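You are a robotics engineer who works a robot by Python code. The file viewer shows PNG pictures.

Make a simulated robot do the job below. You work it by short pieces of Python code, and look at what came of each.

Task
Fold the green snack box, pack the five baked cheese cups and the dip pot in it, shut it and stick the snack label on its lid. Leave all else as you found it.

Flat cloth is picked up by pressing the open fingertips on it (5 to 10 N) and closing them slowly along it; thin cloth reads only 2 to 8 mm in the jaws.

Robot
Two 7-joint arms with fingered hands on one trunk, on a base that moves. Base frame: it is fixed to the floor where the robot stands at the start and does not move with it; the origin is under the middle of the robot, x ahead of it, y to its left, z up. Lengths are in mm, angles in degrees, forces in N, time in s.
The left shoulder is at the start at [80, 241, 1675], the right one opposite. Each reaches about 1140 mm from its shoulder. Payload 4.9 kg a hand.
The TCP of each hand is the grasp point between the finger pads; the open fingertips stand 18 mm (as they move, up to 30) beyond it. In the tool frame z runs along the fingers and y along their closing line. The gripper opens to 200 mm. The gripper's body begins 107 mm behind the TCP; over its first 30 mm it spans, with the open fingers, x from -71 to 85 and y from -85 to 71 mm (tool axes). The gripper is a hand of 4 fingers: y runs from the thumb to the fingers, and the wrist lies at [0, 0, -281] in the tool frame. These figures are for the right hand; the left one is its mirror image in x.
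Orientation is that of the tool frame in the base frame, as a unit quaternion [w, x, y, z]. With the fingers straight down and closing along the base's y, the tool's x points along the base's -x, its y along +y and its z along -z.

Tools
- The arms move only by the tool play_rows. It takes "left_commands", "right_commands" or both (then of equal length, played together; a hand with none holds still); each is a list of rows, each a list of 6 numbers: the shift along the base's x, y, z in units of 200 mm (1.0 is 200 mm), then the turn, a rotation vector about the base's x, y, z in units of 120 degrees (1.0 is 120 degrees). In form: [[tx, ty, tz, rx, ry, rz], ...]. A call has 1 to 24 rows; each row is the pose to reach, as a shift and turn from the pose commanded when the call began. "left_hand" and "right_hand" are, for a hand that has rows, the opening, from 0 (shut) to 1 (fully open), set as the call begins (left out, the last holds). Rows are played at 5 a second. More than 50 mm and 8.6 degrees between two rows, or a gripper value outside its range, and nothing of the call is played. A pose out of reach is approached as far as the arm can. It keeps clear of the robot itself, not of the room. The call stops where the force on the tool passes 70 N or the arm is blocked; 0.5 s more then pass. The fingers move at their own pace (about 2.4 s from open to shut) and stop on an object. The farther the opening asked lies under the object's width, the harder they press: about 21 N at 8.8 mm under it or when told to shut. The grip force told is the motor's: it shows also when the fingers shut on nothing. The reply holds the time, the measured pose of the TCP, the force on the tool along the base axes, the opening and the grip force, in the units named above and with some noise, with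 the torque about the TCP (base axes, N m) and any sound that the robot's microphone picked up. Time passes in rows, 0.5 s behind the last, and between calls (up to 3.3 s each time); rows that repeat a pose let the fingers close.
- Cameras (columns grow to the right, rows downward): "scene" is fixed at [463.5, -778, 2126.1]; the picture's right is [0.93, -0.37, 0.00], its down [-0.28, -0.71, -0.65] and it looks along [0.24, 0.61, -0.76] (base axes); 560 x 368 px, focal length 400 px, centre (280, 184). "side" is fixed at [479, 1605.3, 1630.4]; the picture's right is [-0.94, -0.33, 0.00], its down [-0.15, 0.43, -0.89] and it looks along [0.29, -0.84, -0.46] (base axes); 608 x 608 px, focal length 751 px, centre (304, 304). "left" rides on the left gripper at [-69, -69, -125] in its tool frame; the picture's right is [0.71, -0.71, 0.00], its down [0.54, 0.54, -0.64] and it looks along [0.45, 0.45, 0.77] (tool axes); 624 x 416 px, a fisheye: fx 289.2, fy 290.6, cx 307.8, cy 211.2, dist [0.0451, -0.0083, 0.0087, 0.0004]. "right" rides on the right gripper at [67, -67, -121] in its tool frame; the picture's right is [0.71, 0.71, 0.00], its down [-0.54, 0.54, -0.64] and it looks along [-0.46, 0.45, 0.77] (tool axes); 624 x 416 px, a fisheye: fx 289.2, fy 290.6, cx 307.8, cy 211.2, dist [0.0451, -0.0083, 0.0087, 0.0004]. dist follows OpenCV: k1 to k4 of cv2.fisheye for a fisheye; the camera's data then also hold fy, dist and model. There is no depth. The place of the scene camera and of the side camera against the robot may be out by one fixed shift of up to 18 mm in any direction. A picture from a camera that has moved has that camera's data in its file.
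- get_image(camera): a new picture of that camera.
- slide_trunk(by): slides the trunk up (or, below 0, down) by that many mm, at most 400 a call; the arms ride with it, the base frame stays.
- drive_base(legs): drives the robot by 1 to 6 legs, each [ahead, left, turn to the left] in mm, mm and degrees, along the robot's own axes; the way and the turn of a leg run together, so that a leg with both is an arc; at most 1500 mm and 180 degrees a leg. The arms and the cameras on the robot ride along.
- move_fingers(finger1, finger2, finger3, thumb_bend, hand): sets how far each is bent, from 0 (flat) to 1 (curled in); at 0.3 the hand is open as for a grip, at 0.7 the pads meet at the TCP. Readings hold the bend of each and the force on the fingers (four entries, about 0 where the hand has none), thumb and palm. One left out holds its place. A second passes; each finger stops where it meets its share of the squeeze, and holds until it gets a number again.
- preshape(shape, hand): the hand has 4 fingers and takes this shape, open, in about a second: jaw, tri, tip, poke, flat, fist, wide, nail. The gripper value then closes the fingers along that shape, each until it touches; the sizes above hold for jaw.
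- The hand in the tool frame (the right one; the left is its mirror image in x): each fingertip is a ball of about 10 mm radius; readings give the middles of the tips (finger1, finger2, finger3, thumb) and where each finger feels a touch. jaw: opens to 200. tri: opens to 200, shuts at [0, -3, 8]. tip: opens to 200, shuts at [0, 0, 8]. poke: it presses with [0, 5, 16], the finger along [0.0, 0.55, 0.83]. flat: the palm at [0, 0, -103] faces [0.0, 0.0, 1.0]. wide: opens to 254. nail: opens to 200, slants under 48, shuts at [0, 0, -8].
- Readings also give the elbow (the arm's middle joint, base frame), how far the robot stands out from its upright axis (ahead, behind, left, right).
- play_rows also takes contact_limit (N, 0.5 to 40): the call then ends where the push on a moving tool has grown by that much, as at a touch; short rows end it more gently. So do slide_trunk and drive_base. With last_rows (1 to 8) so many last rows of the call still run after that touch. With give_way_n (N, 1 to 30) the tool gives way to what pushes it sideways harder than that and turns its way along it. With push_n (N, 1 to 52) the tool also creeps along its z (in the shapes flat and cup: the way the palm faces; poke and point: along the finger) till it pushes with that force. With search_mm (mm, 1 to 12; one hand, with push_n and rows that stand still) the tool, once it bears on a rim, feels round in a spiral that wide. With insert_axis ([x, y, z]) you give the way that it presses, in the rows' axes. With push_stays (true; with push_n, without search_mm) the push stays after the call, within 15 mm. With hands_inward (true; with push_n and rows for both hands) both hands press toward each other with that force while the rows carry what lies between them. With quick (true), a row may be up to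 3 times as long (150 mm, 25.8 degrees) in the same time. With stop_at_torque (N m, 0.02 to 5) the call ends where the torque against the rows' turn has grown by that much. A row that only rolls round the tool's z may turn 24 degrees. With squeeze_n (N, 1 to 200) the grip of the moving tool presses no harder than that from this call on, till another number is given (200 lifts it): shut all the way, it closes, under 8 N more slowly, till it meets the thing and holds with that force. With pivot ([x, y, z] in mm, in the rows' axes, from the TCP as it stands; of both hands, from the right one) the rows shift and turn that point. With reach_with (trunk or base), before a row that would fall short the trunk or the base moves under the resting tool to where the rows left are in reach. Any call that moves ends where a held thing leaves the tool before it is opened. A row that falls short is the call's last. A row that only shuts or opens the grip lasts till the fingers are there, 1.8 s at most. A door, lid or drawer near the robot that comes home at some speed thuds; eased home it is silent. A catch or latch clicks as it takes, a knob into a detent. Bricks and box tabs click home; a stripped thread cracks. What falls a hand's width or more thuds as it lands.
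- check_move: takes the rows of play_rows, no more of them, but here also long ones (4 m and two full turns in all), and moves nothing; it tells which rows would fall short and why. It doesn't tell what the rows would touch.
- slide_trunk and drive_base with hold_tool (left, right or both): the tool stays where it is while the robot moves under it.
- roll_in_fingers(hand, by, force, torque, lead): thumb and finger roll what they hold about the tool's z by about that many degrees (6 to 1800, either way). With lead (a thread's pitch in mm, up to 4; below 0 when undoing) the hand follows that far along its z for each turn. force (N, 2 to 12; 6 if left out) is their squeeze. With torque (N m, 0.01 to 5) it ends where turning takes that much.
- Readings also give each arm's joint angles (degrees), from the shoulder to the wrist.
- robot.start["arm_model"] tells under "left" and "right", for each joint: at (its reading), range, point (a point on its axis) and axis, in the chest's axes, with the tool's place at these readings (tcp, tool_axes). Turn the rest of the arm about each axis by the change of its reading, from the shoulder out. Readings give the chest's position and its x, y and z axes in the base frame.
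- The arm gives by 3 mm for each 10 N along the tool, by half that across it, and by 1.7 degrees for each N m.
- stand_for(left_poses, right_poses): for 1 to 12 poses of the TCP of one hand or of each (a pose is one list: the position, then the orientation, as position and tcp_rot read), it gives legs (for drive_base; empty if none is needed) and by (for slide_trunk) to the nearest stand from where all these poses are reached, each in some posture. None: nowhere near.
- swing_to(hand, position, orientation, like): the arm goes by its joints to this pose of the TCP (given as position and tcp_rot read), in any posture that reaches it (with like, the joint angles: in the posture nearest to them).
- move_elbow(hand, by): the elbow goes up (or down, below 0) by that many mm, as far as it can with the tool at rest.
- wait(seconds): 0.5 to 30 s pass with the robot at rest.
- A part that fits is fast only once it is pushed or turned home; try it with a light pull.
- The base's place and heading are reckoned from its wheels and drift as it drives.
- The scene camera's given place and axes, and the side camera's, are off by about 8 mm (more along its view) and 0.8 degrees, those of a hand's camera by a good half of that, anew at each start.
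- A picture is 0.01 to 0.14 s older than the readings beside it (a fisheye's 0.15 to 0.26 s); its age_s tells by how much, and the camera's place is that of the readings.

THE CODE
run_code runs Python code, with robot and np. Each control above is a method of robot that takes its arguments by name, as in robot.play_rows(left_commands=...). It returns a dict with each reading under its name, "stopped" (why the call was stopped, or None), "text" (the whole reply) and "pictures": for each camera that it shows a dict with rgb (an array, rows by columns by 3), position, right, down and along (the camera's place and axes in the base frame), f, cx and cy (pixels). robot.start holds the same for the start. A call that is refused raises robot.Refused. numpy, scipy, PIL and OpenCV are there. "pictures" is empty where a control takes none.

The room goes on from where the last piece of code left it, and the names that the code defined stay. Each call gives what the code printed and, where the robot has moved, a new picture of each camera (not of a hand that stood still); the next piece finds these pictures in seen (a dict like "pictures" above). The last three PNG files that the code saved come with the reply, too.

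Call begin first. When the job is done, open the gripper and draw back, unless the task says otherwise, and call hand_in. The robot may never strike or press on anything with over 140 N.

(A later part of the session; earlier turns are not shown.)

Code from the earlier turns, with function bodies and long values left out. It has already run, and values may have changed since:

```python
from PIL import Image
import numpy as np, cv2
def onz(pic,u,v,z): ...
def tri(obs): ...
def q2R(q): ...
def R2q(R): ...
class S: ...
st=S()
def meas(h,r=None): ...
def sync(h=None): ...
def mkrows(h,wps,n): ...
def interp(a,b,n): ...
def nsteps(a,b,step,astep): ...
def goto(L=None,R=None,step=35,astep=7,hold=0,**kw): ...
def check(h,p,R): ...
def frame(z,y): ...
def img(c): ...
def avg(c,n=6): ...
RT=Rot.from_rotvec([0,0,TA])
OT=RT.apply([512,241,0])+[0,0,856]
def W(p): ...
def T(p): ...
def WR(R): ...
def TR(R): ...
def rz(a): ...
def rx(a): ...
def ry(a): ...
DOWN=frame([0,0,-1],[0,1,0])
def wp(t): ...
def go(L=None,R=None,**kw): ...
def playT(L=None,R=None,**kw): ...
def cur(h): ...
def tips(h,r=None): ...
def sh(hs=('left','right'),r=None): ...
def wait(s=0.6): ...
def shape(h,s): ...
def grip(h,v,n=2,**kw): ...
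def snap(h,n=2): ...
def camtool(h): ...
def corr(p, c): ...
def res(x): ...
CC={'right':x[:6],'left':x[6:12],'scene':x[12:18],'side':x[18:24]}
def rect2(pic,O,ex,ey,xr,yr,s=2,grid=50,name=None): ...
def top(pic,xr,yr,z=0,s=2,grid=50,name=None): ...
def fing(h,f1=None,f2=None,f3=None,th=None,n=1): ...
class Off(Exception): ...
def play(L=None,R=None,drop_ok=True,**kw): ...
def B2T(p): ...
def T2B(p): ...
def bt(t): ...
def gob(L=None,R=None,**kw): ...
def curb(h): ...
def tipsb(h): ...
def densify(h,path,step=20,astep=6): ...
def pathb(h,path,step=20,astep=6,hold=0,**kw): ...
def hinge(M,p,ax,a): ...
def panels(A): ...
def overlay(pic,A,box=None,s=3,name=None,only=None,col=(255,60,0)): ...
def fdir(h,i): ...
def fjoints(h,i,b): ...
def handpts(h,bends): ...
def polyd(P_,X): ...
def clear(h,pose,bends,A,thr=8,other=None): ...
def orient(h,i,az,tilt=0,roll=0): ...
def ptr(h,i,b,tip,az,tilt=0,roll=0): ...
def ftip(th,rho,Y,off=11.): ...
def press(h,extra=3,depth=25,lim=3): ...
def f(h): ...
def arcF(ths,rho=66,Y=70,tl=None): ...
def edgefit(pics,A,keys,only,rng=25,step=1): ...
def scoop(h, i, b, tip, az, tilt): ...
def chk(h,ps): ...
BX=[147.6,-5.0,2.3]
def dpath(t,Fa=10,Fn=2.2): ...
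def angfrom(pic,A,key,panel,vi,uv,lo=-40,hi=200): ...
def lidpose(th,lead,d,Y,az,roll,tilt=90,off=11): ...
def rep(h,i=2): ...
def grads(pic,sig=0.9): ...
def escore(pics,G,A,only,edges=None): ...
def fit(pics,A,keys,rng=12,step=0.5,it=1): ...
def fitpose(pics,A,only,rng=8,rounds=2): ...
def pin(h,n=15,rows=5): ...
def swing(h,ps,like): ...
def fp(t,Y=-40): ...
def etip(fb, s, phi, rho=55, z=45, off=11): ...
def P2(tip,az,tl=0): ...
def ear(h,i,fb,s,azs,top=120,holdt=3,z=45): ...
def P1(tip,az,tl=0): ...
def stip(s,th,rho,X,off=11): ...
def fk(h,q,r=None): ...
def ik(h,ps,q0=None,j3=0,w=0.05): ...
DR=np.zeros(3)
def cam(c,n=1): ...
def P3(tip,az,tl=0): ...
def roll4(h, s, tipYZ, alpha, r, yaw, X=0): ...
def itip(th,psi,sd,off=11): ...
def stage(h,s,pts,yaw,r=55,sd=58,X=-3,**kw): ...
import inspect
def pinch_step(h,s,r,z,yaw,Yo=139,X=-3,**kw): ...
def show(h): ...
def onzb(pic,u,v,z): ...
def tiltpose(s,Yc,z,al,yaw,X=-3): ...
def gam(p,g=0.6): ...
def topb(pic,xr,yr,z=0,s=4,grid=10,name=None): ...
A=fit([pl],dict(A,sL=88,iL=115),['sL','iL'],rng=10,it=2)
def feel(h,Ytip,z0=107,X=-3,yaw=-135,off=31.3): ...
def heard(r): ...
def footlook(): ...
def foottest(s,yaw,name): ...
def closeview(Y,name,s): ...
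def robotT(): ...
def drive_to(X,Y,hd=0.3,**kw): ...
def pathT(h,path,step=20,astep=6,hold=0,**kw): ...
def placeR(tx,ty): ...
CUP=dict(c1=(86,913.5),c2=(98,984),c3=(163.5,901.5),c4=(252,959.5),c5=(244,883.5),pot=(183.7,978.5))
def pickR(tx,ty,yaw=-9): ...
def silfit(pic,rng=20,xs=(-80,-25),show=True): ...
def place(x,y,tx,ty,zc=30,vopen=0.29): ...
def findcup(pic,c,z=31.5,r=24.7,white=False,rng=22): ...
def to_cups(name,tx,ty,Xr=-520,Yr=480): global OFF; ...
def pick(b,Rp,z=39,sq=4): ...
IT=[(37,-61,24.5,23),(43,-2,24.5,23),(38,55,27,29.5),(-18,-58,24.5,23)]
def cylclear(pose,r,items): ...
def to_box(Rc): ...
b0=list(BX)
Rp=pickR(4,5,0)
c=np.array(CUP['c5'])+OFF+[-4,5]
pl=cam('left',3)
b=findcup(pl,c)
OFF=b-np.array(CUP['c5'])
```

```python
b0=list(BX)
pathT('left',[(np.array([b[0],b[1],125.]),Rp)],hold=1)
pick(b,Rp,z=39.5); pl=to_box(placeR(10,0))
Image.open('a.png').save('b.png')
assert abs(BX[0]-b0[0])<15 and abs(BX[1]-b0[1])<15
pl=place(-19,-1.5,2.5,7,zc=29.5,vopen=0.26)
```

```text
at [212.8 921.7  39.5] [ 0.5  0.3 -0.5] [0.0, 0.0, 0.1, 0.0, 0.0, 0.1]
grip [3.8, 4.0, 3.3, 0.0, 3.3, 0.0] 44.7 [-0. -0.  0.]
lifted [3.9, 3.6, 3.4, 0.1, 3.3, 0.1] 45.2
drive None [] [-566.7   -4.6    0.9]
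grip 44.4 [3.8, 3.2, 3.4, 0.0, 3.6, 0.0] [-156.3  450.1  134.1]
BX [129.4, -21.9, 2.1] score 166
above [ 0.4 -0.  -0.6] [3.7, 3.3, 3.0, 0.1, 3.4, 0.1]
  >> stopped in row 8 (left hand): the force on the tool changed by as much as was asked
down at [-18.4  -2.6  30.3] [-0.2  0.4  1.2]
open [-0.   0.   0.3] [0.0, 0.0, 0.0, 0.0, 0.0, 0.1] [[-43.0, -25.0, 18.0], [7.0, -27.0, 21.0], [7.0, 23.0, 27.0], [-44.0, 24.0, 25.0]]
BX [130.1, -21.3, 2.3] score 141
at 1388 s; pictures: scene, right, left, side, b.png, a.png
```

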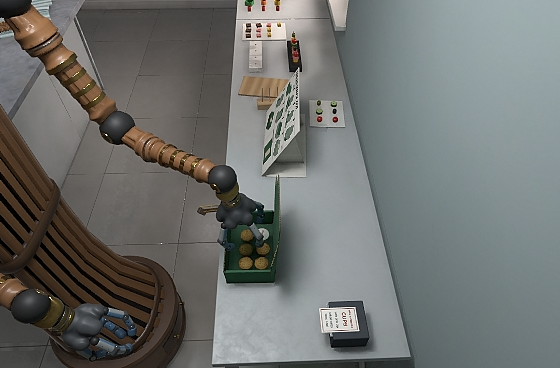

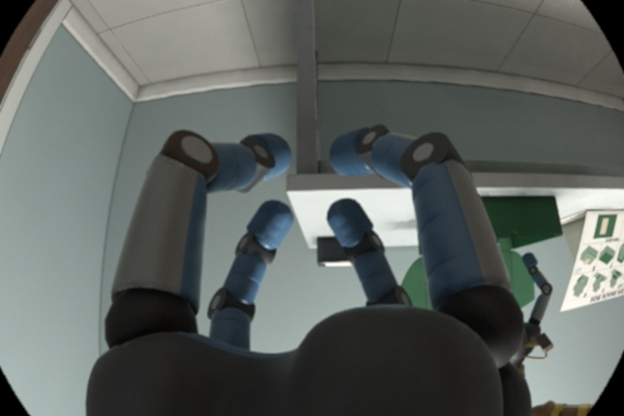

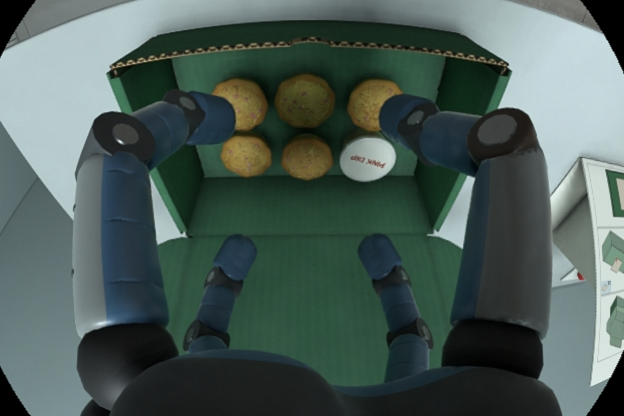

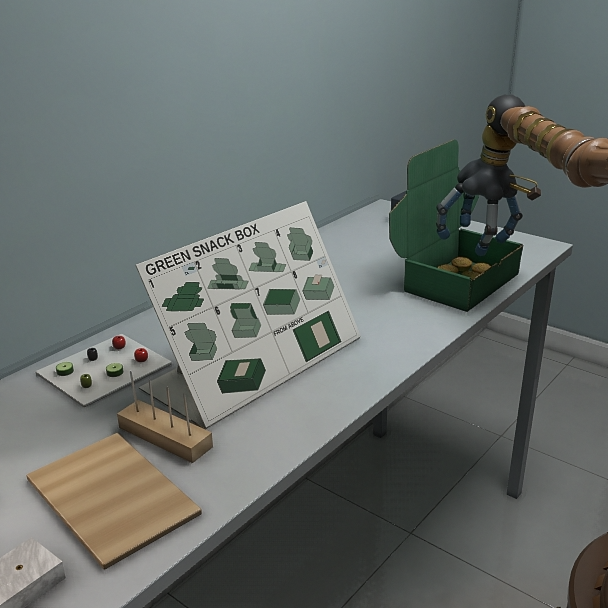

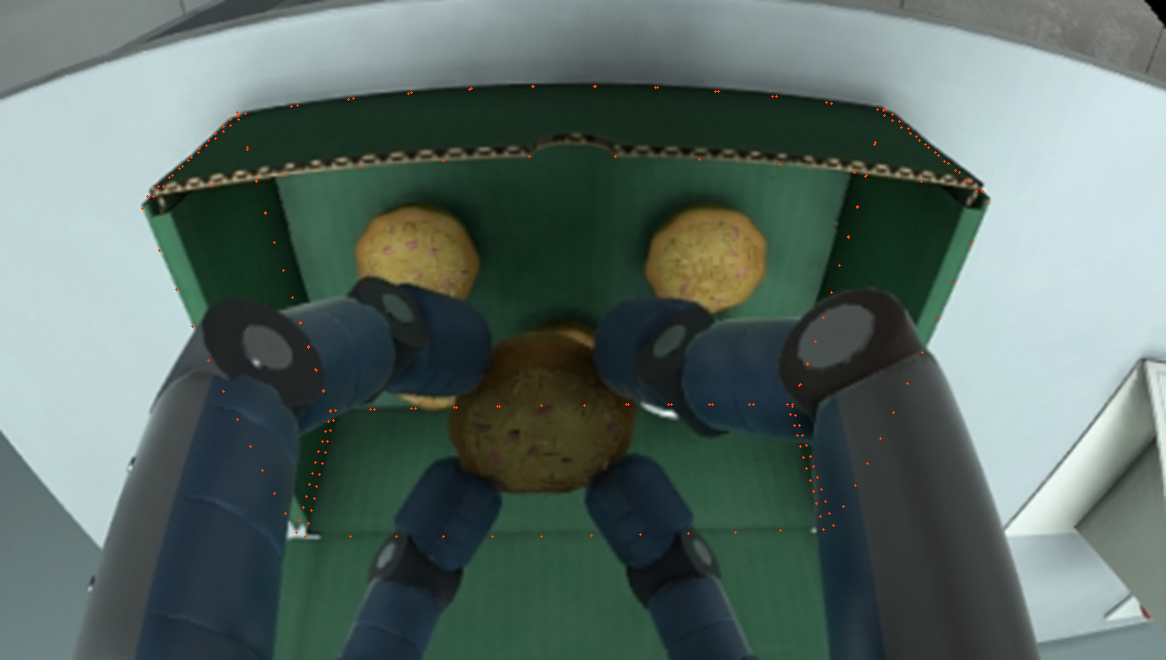

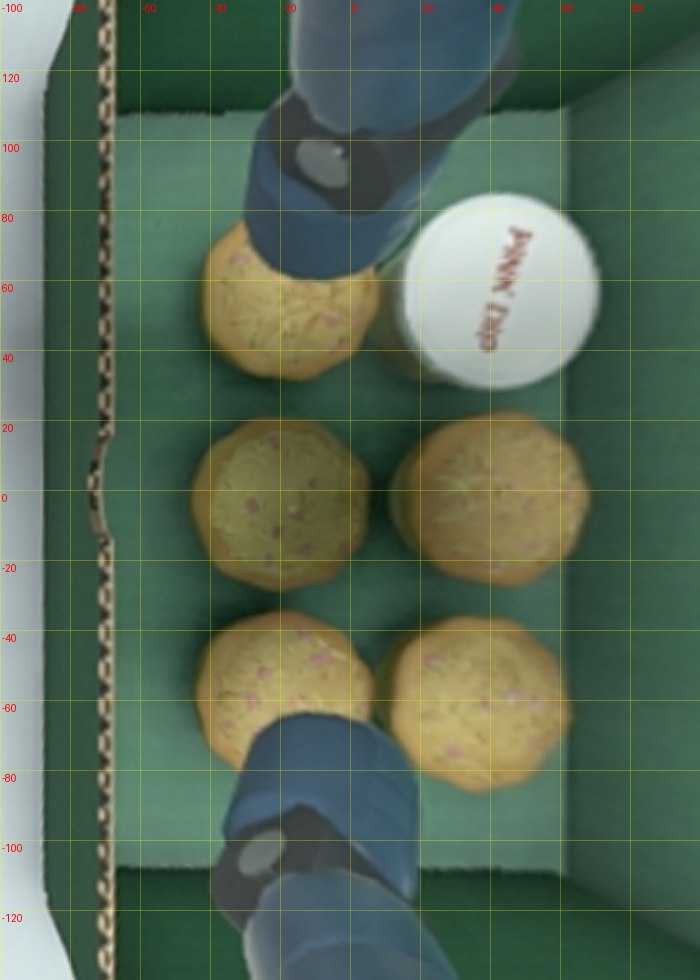

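```python
BXh=list(BX)
ps=cam('side',4); pc=cam('scene',4)
BX[:]=[110,-56,0]; fitpose([ps,pc],A,['base','F','B','lid','tuck'],6,3); BXf=list(BX)
overlay(ps,A,(360,120,580,340),4,'c.png')
print(BXh,BXf); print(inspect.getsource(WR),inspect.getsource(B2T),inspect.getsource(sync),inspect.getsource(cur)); BX[:]=BXh
```

```text
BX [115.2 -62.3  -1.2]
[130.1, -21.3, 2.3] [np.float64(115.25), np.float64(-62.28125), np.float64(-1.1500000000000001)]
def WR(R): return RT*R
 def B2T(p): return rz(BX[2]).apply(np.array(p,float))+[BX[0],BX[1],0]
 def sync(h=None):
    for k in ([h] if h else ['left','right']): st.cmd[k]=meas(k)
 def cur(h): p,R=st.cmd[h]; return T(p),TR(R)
at 1388 s; pictures: c.png
```

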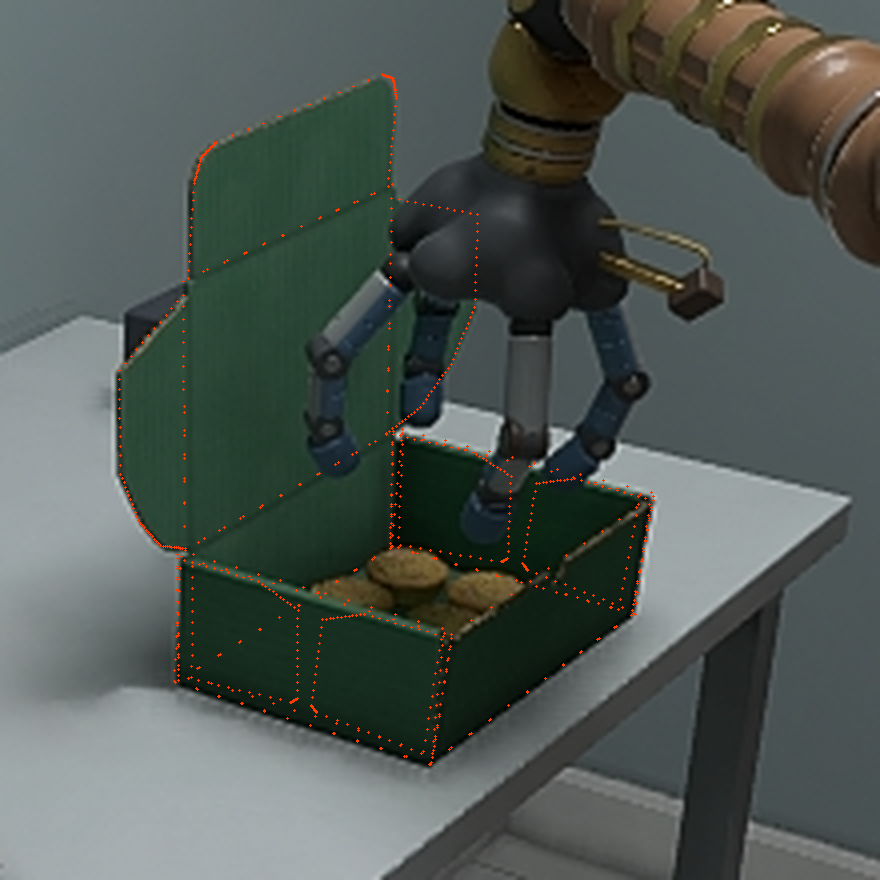

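```python
G=[rz(0),np.zeros(3)]
def cam(c,n=1):
    p=corr(avg(c,n),CC[c])
    if c in('scene','side'):
        p['position']=G[0].apply(np.array(p['position'])+rz(-19.5).apply(DR))+G[1]
        for k in('right','down','along'): p[k]=G[0].apply(p[k])
    return p
def register(bt_):
    global OT,RT
    c=W([BX[0],BX[1],0]); Rd=rz(BX[2]-bt_[2]); RTn=Rd*RT; OTn=c-RTn.apply([bt_[0],bt_[1],0])
    G[0]=Rd*G[0]; G[1]=Rd.apply(G[1]-OT)+OTn
    OT,RT=OTn,RTn; BX[:]=list(bt_)
def robotT():
    x,y,hd=st.r['robot x, y, heading']; p=T([x,y,0]); return np.array([p[0],p[1],hd-np.degrees(RT.as_rotvec()[2])])
register([114,-58.5,-1.0]); print(robotT())
pathb('left',[(np.array([-110,20,135.]),placeR(18,0))],hold=1)
drive_to(-530,-58,hd=-1)
pathb('left',[(np.array([-30,0,135.]),placeR(14,0))],hold=2); wait(0.5)
pl=cam('left',3); silfit(pl); register([114,-58.5,-1.0]); print(robotT())
ps=cam('side',4); pc=cam('scene',4); pr=cam('right',3); pl=cam('left',3)
A=fit([pl,ps,pc,pr],A,['F','B','lid','tuck','dL','dR'],rng=6,it=2)
overlay(pr,A,(250,100,624,416),3,'b.png'); overlay(ps,A,(360,120,580,340),4,'c.png')
```

```text
[-580.6   -1.7   -2.4]
drive None [] [-523.3  -57.4   -1.1]
BX [112.7, -58.9, -1.0] score 115
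[-521.8  -57.2   -1.1]
{'F': 85.0, 'B': 89.5, 'lid': -6.0, 'tuck': 8.5, 'dL': 1.5, 'dR': 20.5}
at 1395 s; pictures: scene, right, left, side, a.png, b.png, c.png
```

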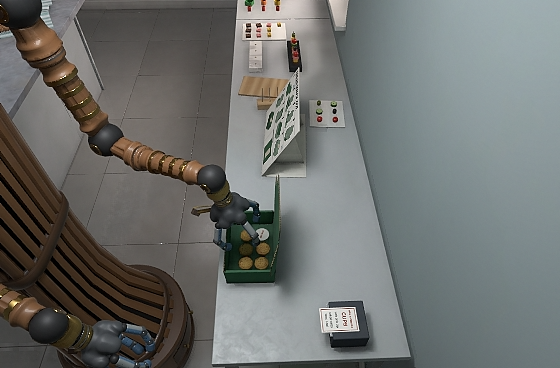

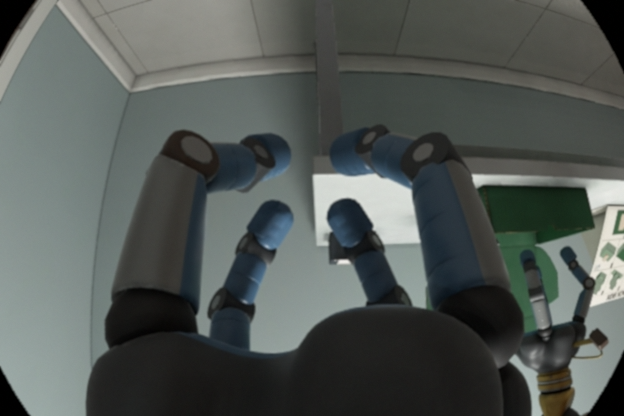

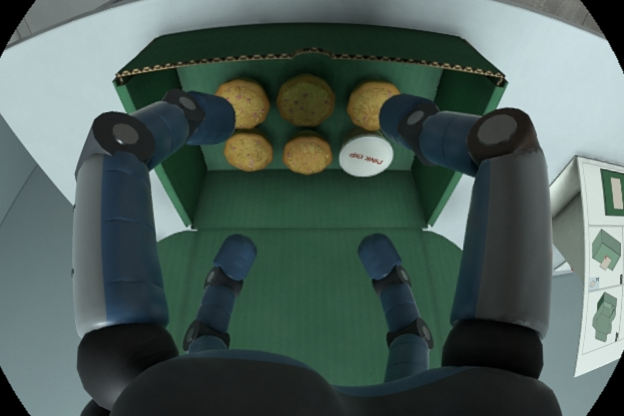

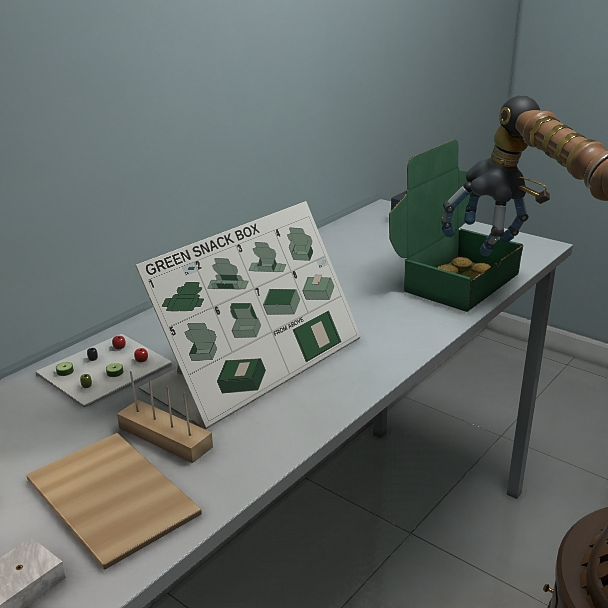

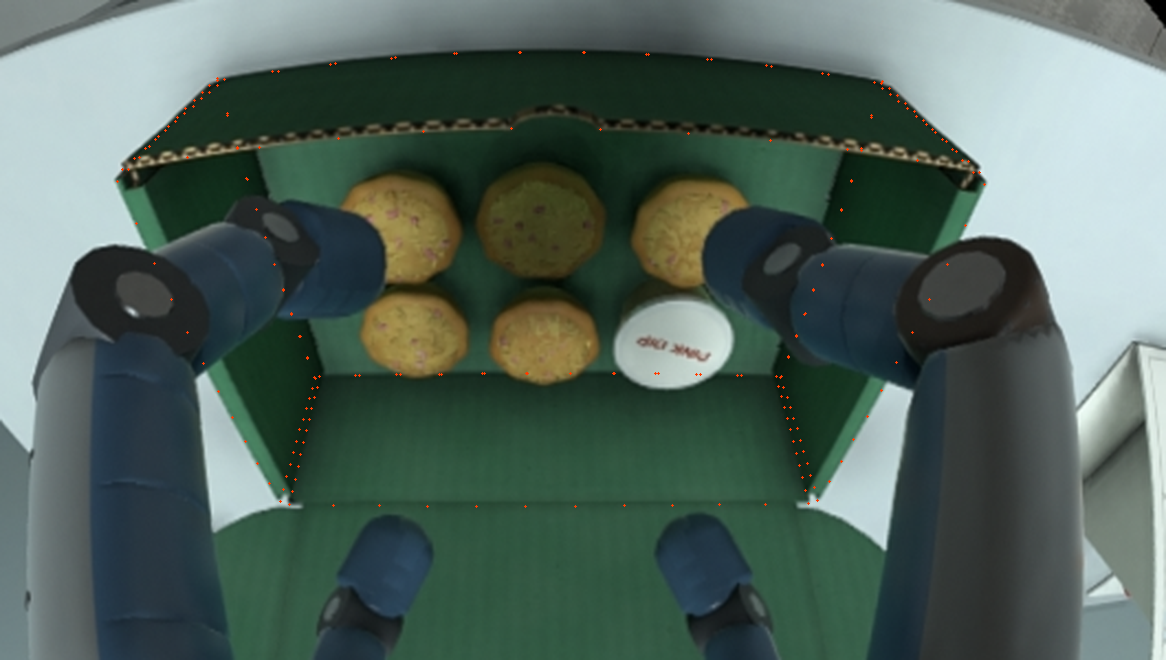

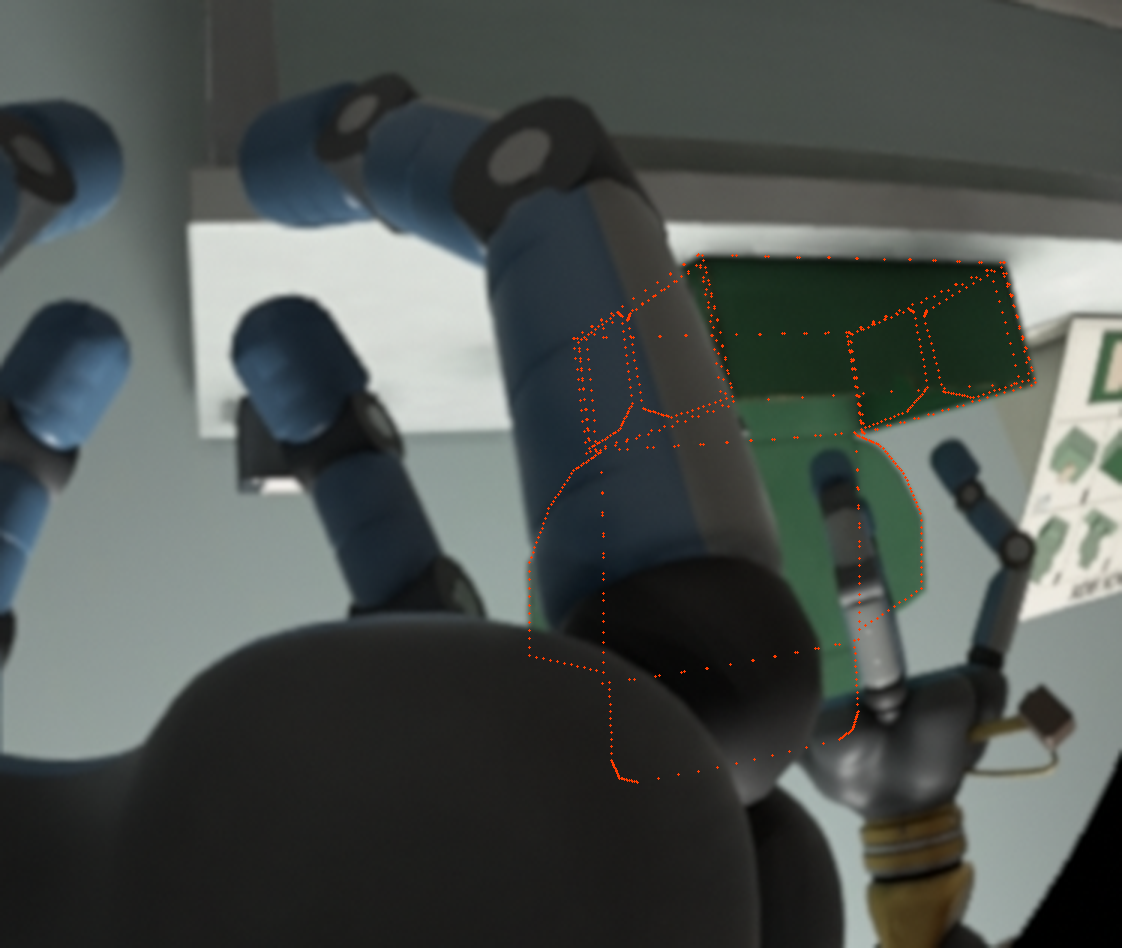

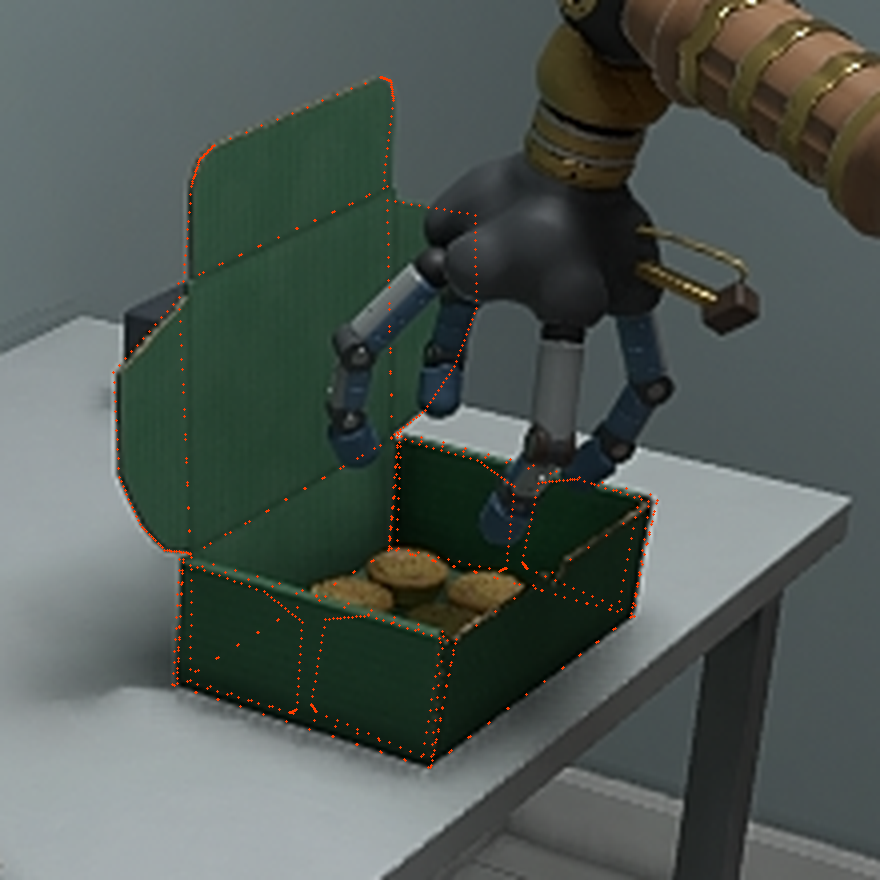

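```python
A.update(F=86,B=88,lid=-3,tuck=4,dL=1,dR=20)
HX=84.5
def tuckpose(lean,t,lead,Y=-10,w=52,yaw=45):
    a=np.radians(lean); C=np.array([HX-158*np.sin(a),Y,78.8+158*np.cos(a)]); b=np.radians(lean+t)
    R=ry(-(lean+t+lead))*rz(yaw)*DOWN
    return C+w*np.array([-np.sin(b),0,np.cos(b)])-R.apply([0,0,8]),R
def flappose(s,lean,d,az,dn=25,u=100,w=52):
    L=ry(-lean); b=np.radians(d)
    P=np.array([HX,0,78.8])+L.apply([-w*np.sin(b),s*(115+w*np.cos(b)),u])
    R=L*rz(s*az)*rx(-s*(90-dn))*rz(-45 if s>0 else -135)*DOWN
    return P-R.apply([0,0,8]),R
TS=[(-5,4,18),(-3,15,18),(0,30,15),(0,50,8),(0,75,0),(0,102,-10)]
for yaw in (45,-135):
  q=None
  for ln,t,ld in TS:
    ps_=tuckpose(ln,t,ld,yaw=yaw); r_=ik('right',ps_,q0=q); q=list(r_[0])
    print(yaw,(ln,t,ld),np.round(ps_[0]),r_[0],round(r_[1],1),np.round(r_[2]),clear('right',ps_,[.69]*4,dict(A,lid=ln+2,tuck=t),4))
FS=[(-4,2,22),(-2,20,38),(0,45,55),(0,70,70),(0,92,82)]
for h,s in (('left',1),('right',-1)):
  q=None
  for ln,d,az in FS:
    ps_=flappose(s,ln,d,az); r_=ik(h,ps_,q0=q); q=list(r_[0])
    print(h,(ln,d,az),np.round(ps_[0]),r_[0],round(r_[1],1),clear(h,ps_,[.69]*4,dict(A,lid=ln+2,tuck=72,dL=d,dR=d),8))
```

```text
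45 (-5, 4, 18) [ 97. -10. 296.] [ -19.9   25.6   -3.8   88.7   -5.   -98.6 -113. ] 0.0 [-234. -221.  432.] f1.2-tuck:-2 f2.2-tuck:-2 f3.2-tuck:-3 f4.2-tuck:-3
45 (-3, 15, 18) [ 78. -10. 294.] [ -21.8   15.9   -4.7   99.3  -11.6  -88.1 -110.9] 0.0 [-301. -237.  399.] f1.2-tuck:-2 f2.2-tuck:-2 f3.2-tuck:-3 f4.2-tuck:-3
45 (0, 30, 15) [ 53. -10. 287.] [ -24.5    4.9   -5.8  106.2  -21.6  -71.8 -105.2] 0.0 [-380. -262.  375.] f1.2-tuck:-2 f2.2-tuck:-2 f3.2-tuck:-3 f4.2-tuck:-3
45 (0, 50, 8) [ 38. -10. 274.] [-26.5  -2.5  -6.9 105.8 -34.6 -55.3 -94.7] 0.0 [-434. -284.  368.] f1.2-tuck:-2 f2.2-tuck:-2 f3.2-tuck:-3 f4.2-tuck:-3
45 (0, 75, 0) [ 27. -10. 252.] [-28.1  -7.4  -7.8  97.  -66.6 -38.3 -64.4] 0.0 [-469. -300.  368.] f1.2-tuck:-2 f2.2-tuck:-2 f3.2-tuck:-2 f4.2-tuck:-2
45 (0, 102, -10) [ 26. -10. 226.] [ -30.3   -5.    -6.9   79.2 -113.   -40.8  -17.9] 0.0 [-452. -292.  368.] f1.2-tuck:-3 f2.2-tuck:-3 f3.2-tuck:-2 f4.2-tuck:-2
-135 (-5, 4, 18) [ 97. -10. 296.] [-19.9  25.6  -3.8  88.7  -5.  -98.6  67. ] 0.0 [-234. -221.  432.] f1.2-tuck:-3 f2.2-tuck:-3 f3.2-tuck:-2 f4.2-tuck:-2
-135 (-3, 15, 18) [ 78. -10. 294.] [-21.8  15.9  -4.7  99.3 -11.6 -88.1  69.1] 0.0 [-301. -237.  399.] f1.2-tuck:-3 f2.2-tuck:-3 f3.2-tuck:-2 f4.2-tuck:-2
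-135 (0, 30, 15) [ 53. -10. 287.] [-24.5   4.9  -5.8 106.2 -21.6 -71.8  74.8] 0.0 [-380. -262.  375.] f1.2-tuck:-3 f2.2-tuck:-3 f3.2-tuck:-2 f4.2-tuck:-2
-135 (0, 50, 8) [ 38. -10. 274.] [-26.5  -2.6  -6.9 105.8 -34.6 -55.3  85.3] 0.0 [-434. -284.  368.] f1.2-tuck:-3 f2.2-tuck:-3 f3.2-tuck:-2 f4.2-tuck:-2
-135 (0, 75, 0) [ 27. -10. 252.] [-28.1  -7.4  -7.8  97.  -66.6 -38.3 115.7] 0.0 [-469. -300.  368.] f1.2-tuck:-2 f2.2-tuck:-2 f3.2-tuck:-2 f4.2-tuck:-2
-135 (0, 102, -10) [ 26. -10. 226.] [ -30.3   -5.    -6.8   79.1 -113.   -40.8  162.2] 0.0 [-452. -292.  368.] f1.2-tuck:-2 f2.2-tuck:-2 f3.2-tuck:-3 f4.2-tuck:-3
left (-4, 2, 22) [ 87. 174. 182.] [ 14.7  19.2   4.4  62.4  62.5 -84.8  42.4] 0.0 f1.2-dL:-2 f2.2-dL:-5 f3.2-dL:-1 f4.2-dL:-3
left (-2, 20, 38) [ 66. 170. 183.] [ 13.2   5.5   3.4  80.6  63.  -69.7  52.7] 0.0 f1.2-dL:-2 f2.2-dL:-4 f3.2-dL:-1 f4.2-dL:-3
left (0, 45, 55) [ 42. 156. 182.] [  7.8  -6.5   1.9  92.9  59.3 -48.   64.1] 0.0 f1.2-dL:-2 f2.2-dL:-3 f3.2-dL:-1 f4.2-dL:-3
left (0, 70, 70) [ 29. 135. 182.] [ -1.9 -12.8   0.2  98.6  38.2 -27.3  92.1] 0.0 f1.2-dL:-2 f2.2-dL:-2 f3.2-dL:-2 f4.2-dL:-2
left (0, 92, 82) [ 25. 114. 182.] [ -9.  -13.6  -3.7  99.3 -12.8 -21.3 148.2] 0.0 f1.2-dL:-3 f2.2-dL:-1 f3.2-dL:-3 f4.2-dL:-2
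right (-4, 2, 22) [  87. -174.  182.] [ 13.1  18.5   4.1  63.3  62.8 -83.5  43.3] 0.0 f1.2-dR:-2 f2.2-dR:-5 f3.2-dR:-1 f4.2-dR:-3
right (-2, 20, 38) [  66. -170.  183.] [ 11.5   5.1   3.   81.1  62.9 -68.   53.6] 0.0 f1.2-dR:-2 f2.2-dR:-4 f3.2-dR:-1 f4.2-dR:-3
right (0, 45, 55) [  42. -156.  182.] [  5.9  -6.7   1.4  93.   58.3 -46.   65.7] 0.0 f1.2-dR:-2 f2.2-dR:-3 f3.2-dR:-1 f4.2-dR:-3
right (0, 70, 70) [  29. -135.  182.] [ -3.9 -12.6  -0.4  98.4  34.3 -25.8  96.6] 0.0 f1.2-dR:-2 f2.2-dR:-2 f3.2-dR:-2 f4.2-dR:-2
right (0, 92, 82) [  25. -114.  182.] [-10.9 -13.   -4.4  98.7 -18.6 -22.  154.5] 0.0 f1.2-dR:-3 f2.2-dR:-1 f3.2-dR:-3 f4.2-dR:-2
at 1395 s; pictures: none, as the robot has not moved
```

```python
def trunk(by):
    st.r=robot.slide_trunk(by=by); s_=st.r['stopped']; wait(0.5); sync(); print('trunk',s_,st.r['trunk travel left (down, up)'])
pathb('left',[(np.array([-110,120,140.]),placeR(22,0)),(np.array([-110,260,140.]),rz(20)*placeR(22,-20))],step=25,hold=1,left_hand=0.28)
trunk(110)
def back(ps_,d): return ps_[0]-ps_[1].apply([0,0,d]),ps_[1]
t0=tuckpose(-5,4,18)
pre=(t0[0]+[-3,0,48],ry(-8)*t0[1])
print(chk('right',pre), st.r['right_joint angles'])
pathb('right',[(np.array([-200,-300,290.]),ry(-35)*rz(0)*DOWN),(np.array([-60,-80,350.]),ry(-35)*rz(45)*DOWN),pre],step=28,astep=7,hold=2,right_hand=0.28)
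wait(0.5); pr=cam('right',3); ps=cam('side',3)
overlay(pr,A,None,2,'b.png',only=['tuck','lid','dL','dR']); print(np.round(tipsb('right')), st.r['right_joint angles'])
```

```text
trunk None [-805.0, 35.0]
every row is in reach [8.4, -40.8, 16.5, 116.6, 28.6, -45.9, -76.0]
[[ 73. -39. 327.]
 [ 75.  15. 327.]
 [123.  16. 350.]
 [122. -38. 349.]] [-21.7, 17.8, -3.1, 90.1, -9.4, -84.9, -111.3]
at 1407 s; pictures: scene, right, left, side, b.png
```

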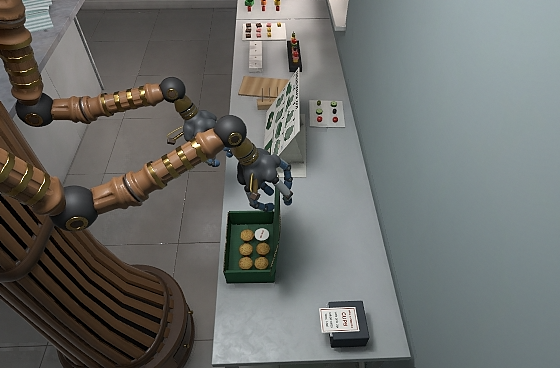

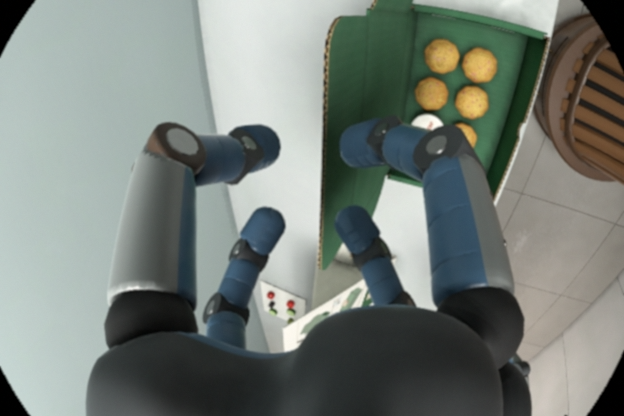

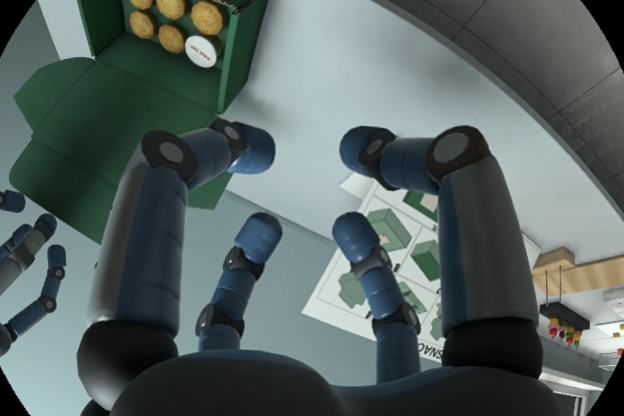

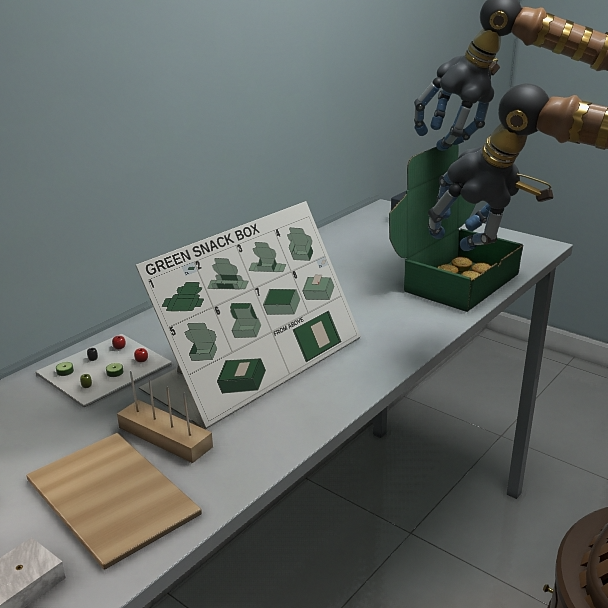

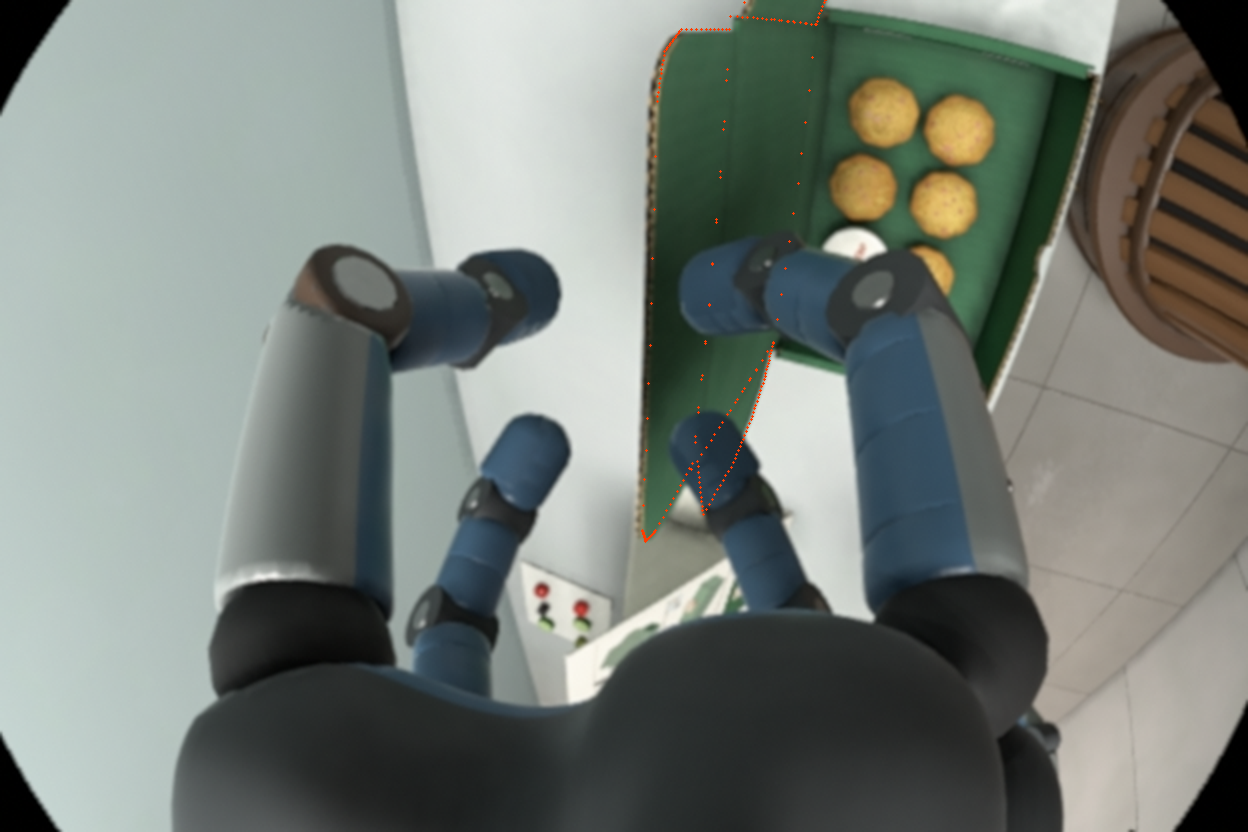

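```python
pathb('right',[tuckpose(-5,4,4)],step=8,astep=4,hold=1); show('right')
grip('right',0,7,squeeze_n=14); show('right')
def tstage(pts,n=3,**kw):
    path=[]
    for a,b in zip(pts[:-1],pts[1:]):
        for t in np.linspace(0,1,n+1)[1:]: path.append(tuckpose(*(np.array(a)*(1-t)+np.array(b)*t)))
    pathb('right',path,step=8,astep=4,hold=2,drop_ok=False,**kw); print(pts[-1],end=' '); show('right')
tstage([(-5,4,4),(-3,15,16),(0,30,15)])
tstage([(0,30,15),(0,50,8)])
pr=cam('right',2); ps=cam('side',2); pl=cam('left',2)
A2=dict(A,lid=2,tuck=50); overlay(pr,A2,None,2,'b.png',only=['tuck','lid','base']); overlay(ps,A2,(360,100,600,340),4,'c.png',only=['tuck','lid','base','B'])
```

```text
[0.59, 0.59, 0.59, 0.59] [[71.0, -40.0, 287.0], [72.0, 14.0, 286.0], [125.0, 14.0, 289.0], [124.0, -40.0, 289.0]] F [0.2 0.5 0.9] ff [0.0, 0.1, 0.1, 0.0, 0.0, 0.0] oth [-0.8  0.1 -0.2] []
[0.7, 0.7, 0.7, 0.68] [[90.0, -20.0, 291.0], [90.0, -4.0, 290.0], [107.0, -6.0, 291.0], [108.0, -20.0, 291.0]] F [-0.2 -0.2  0.1] ff [13.0, 12.2, 13.6, 0.0, 11.2, 0.0] oth [-0.  -0.  -0.1] []
(0, 30, 15) [0.69, 0.69, 0.7, 0.68] [[52.0, -21.0, 277.0], [52.0, -4.0, 278.0], [65.0, -5.0, 289.0], [64.0, -22.0, 291.0]] F [-0.4  0.1 -0.5] ff [20.3, 15.3, 15.8, 0.0, 15.0, 0.1] oth [0.5 0.3 0.3] []
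(0, 50, 8) [0.7, 0.7, 0.7, 0.68] [[39.0, -19.0, 265.0], [39.0, -2.0, 265.0], [49.0, -4.0, 279.0], [48.0, -20.0, 280.0]] F [-0.8 -0.3  1.6] ff [17.9, 16.3, 17.8, 0.0, 14.3, 0.0] oth [-0.   0.4  0.2] []
at 1418 s; pictures: scene, right, side, b.png, c.png
```

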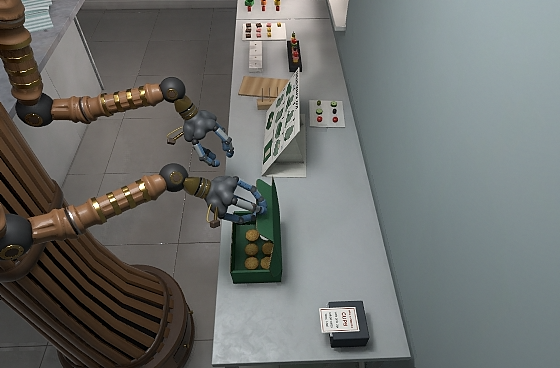

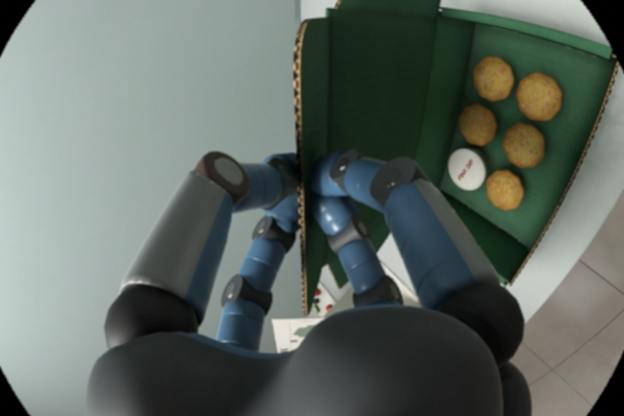

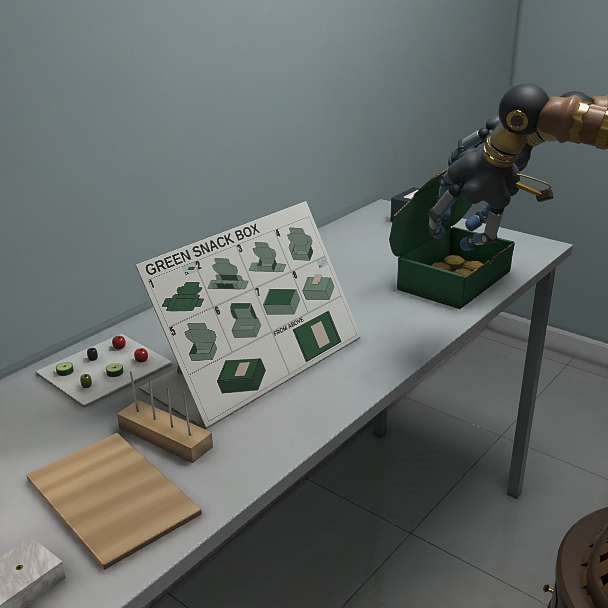

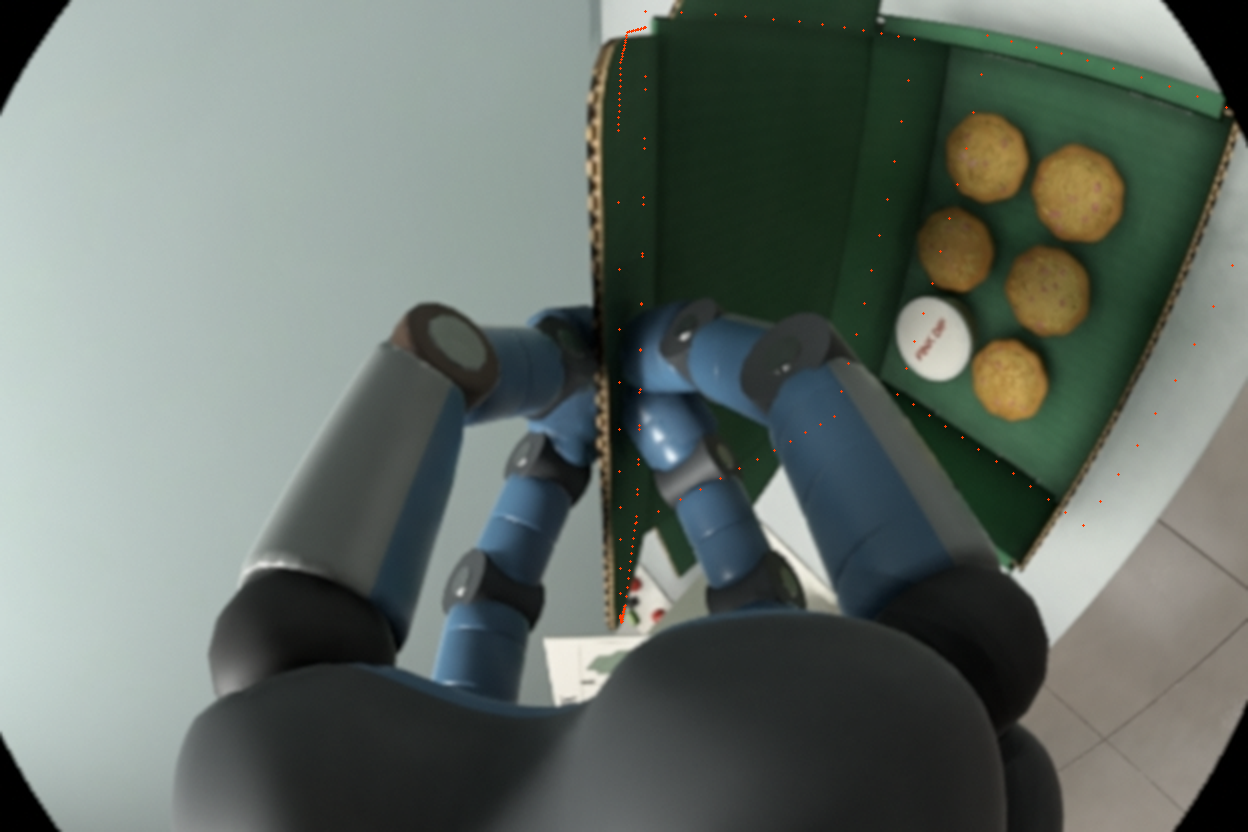

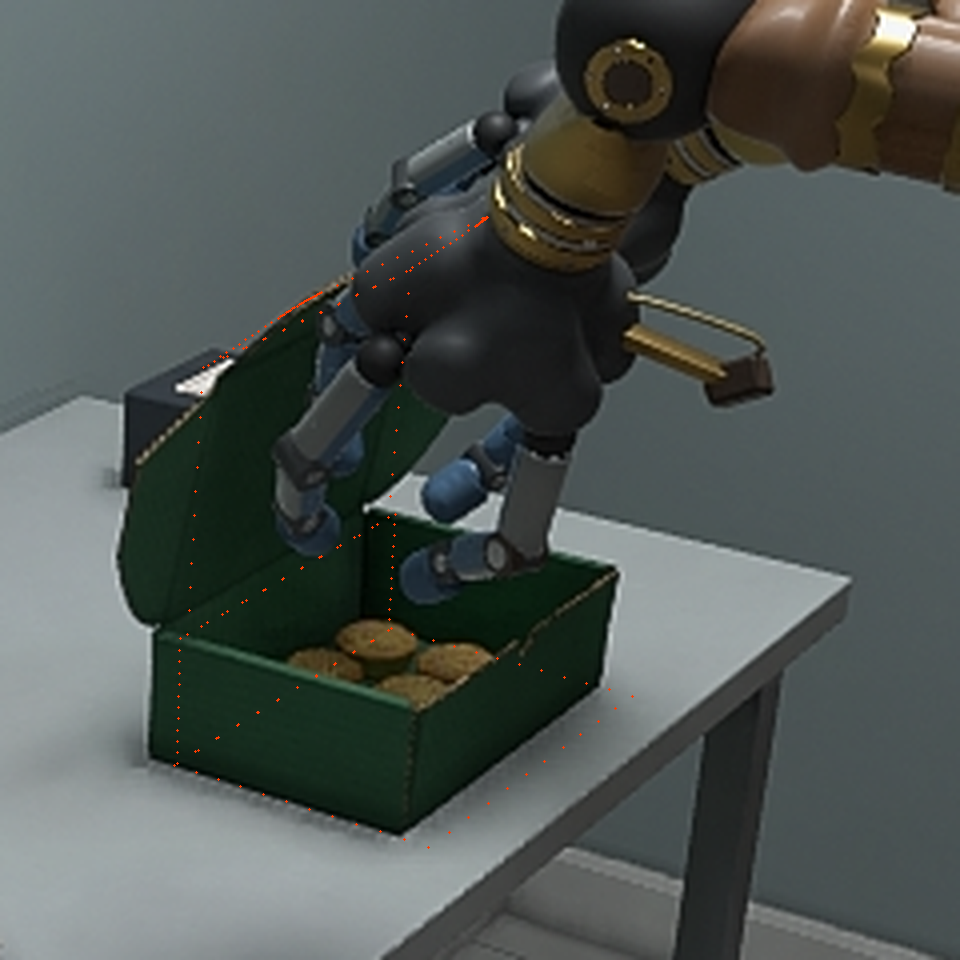

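```python
pc=cam('scene',2); BX[:]=[132,-58.5,-1]
fitpose([pr,ps,pc],A,['base','F','sR','sL'],6,3)
A2=fit([pr,ps,pc],dict(A,lid=10,tuck=50),['B','lid','tuck'],rng=8,it=2)
overlay(pr,A2,None,2,'b.png',only=['tuck','lid','base','sR','F']); overlay(ps,A2,(360,100,600,340),4,'c.png',only=['tuck','lid','base','B','sL','dL'])
p,R=curb('right'); print(p,np.round(tipsb('right').mean(0),1)); print(tuckpose(A2['lid']+A2['B']-90,A2['tuck'],0)[0])
```

```text
BX [136.1 -63.1   0.1]
{'B': 90.0, 'lid': 2.5, 'tuck': 50.5}
[ 15.6  -6.1 274.5] [ 21.3  -7.5 272.5]
[ 29.7 -10.  272.8]
at 1418 s; pictures: b.png, c.png
```

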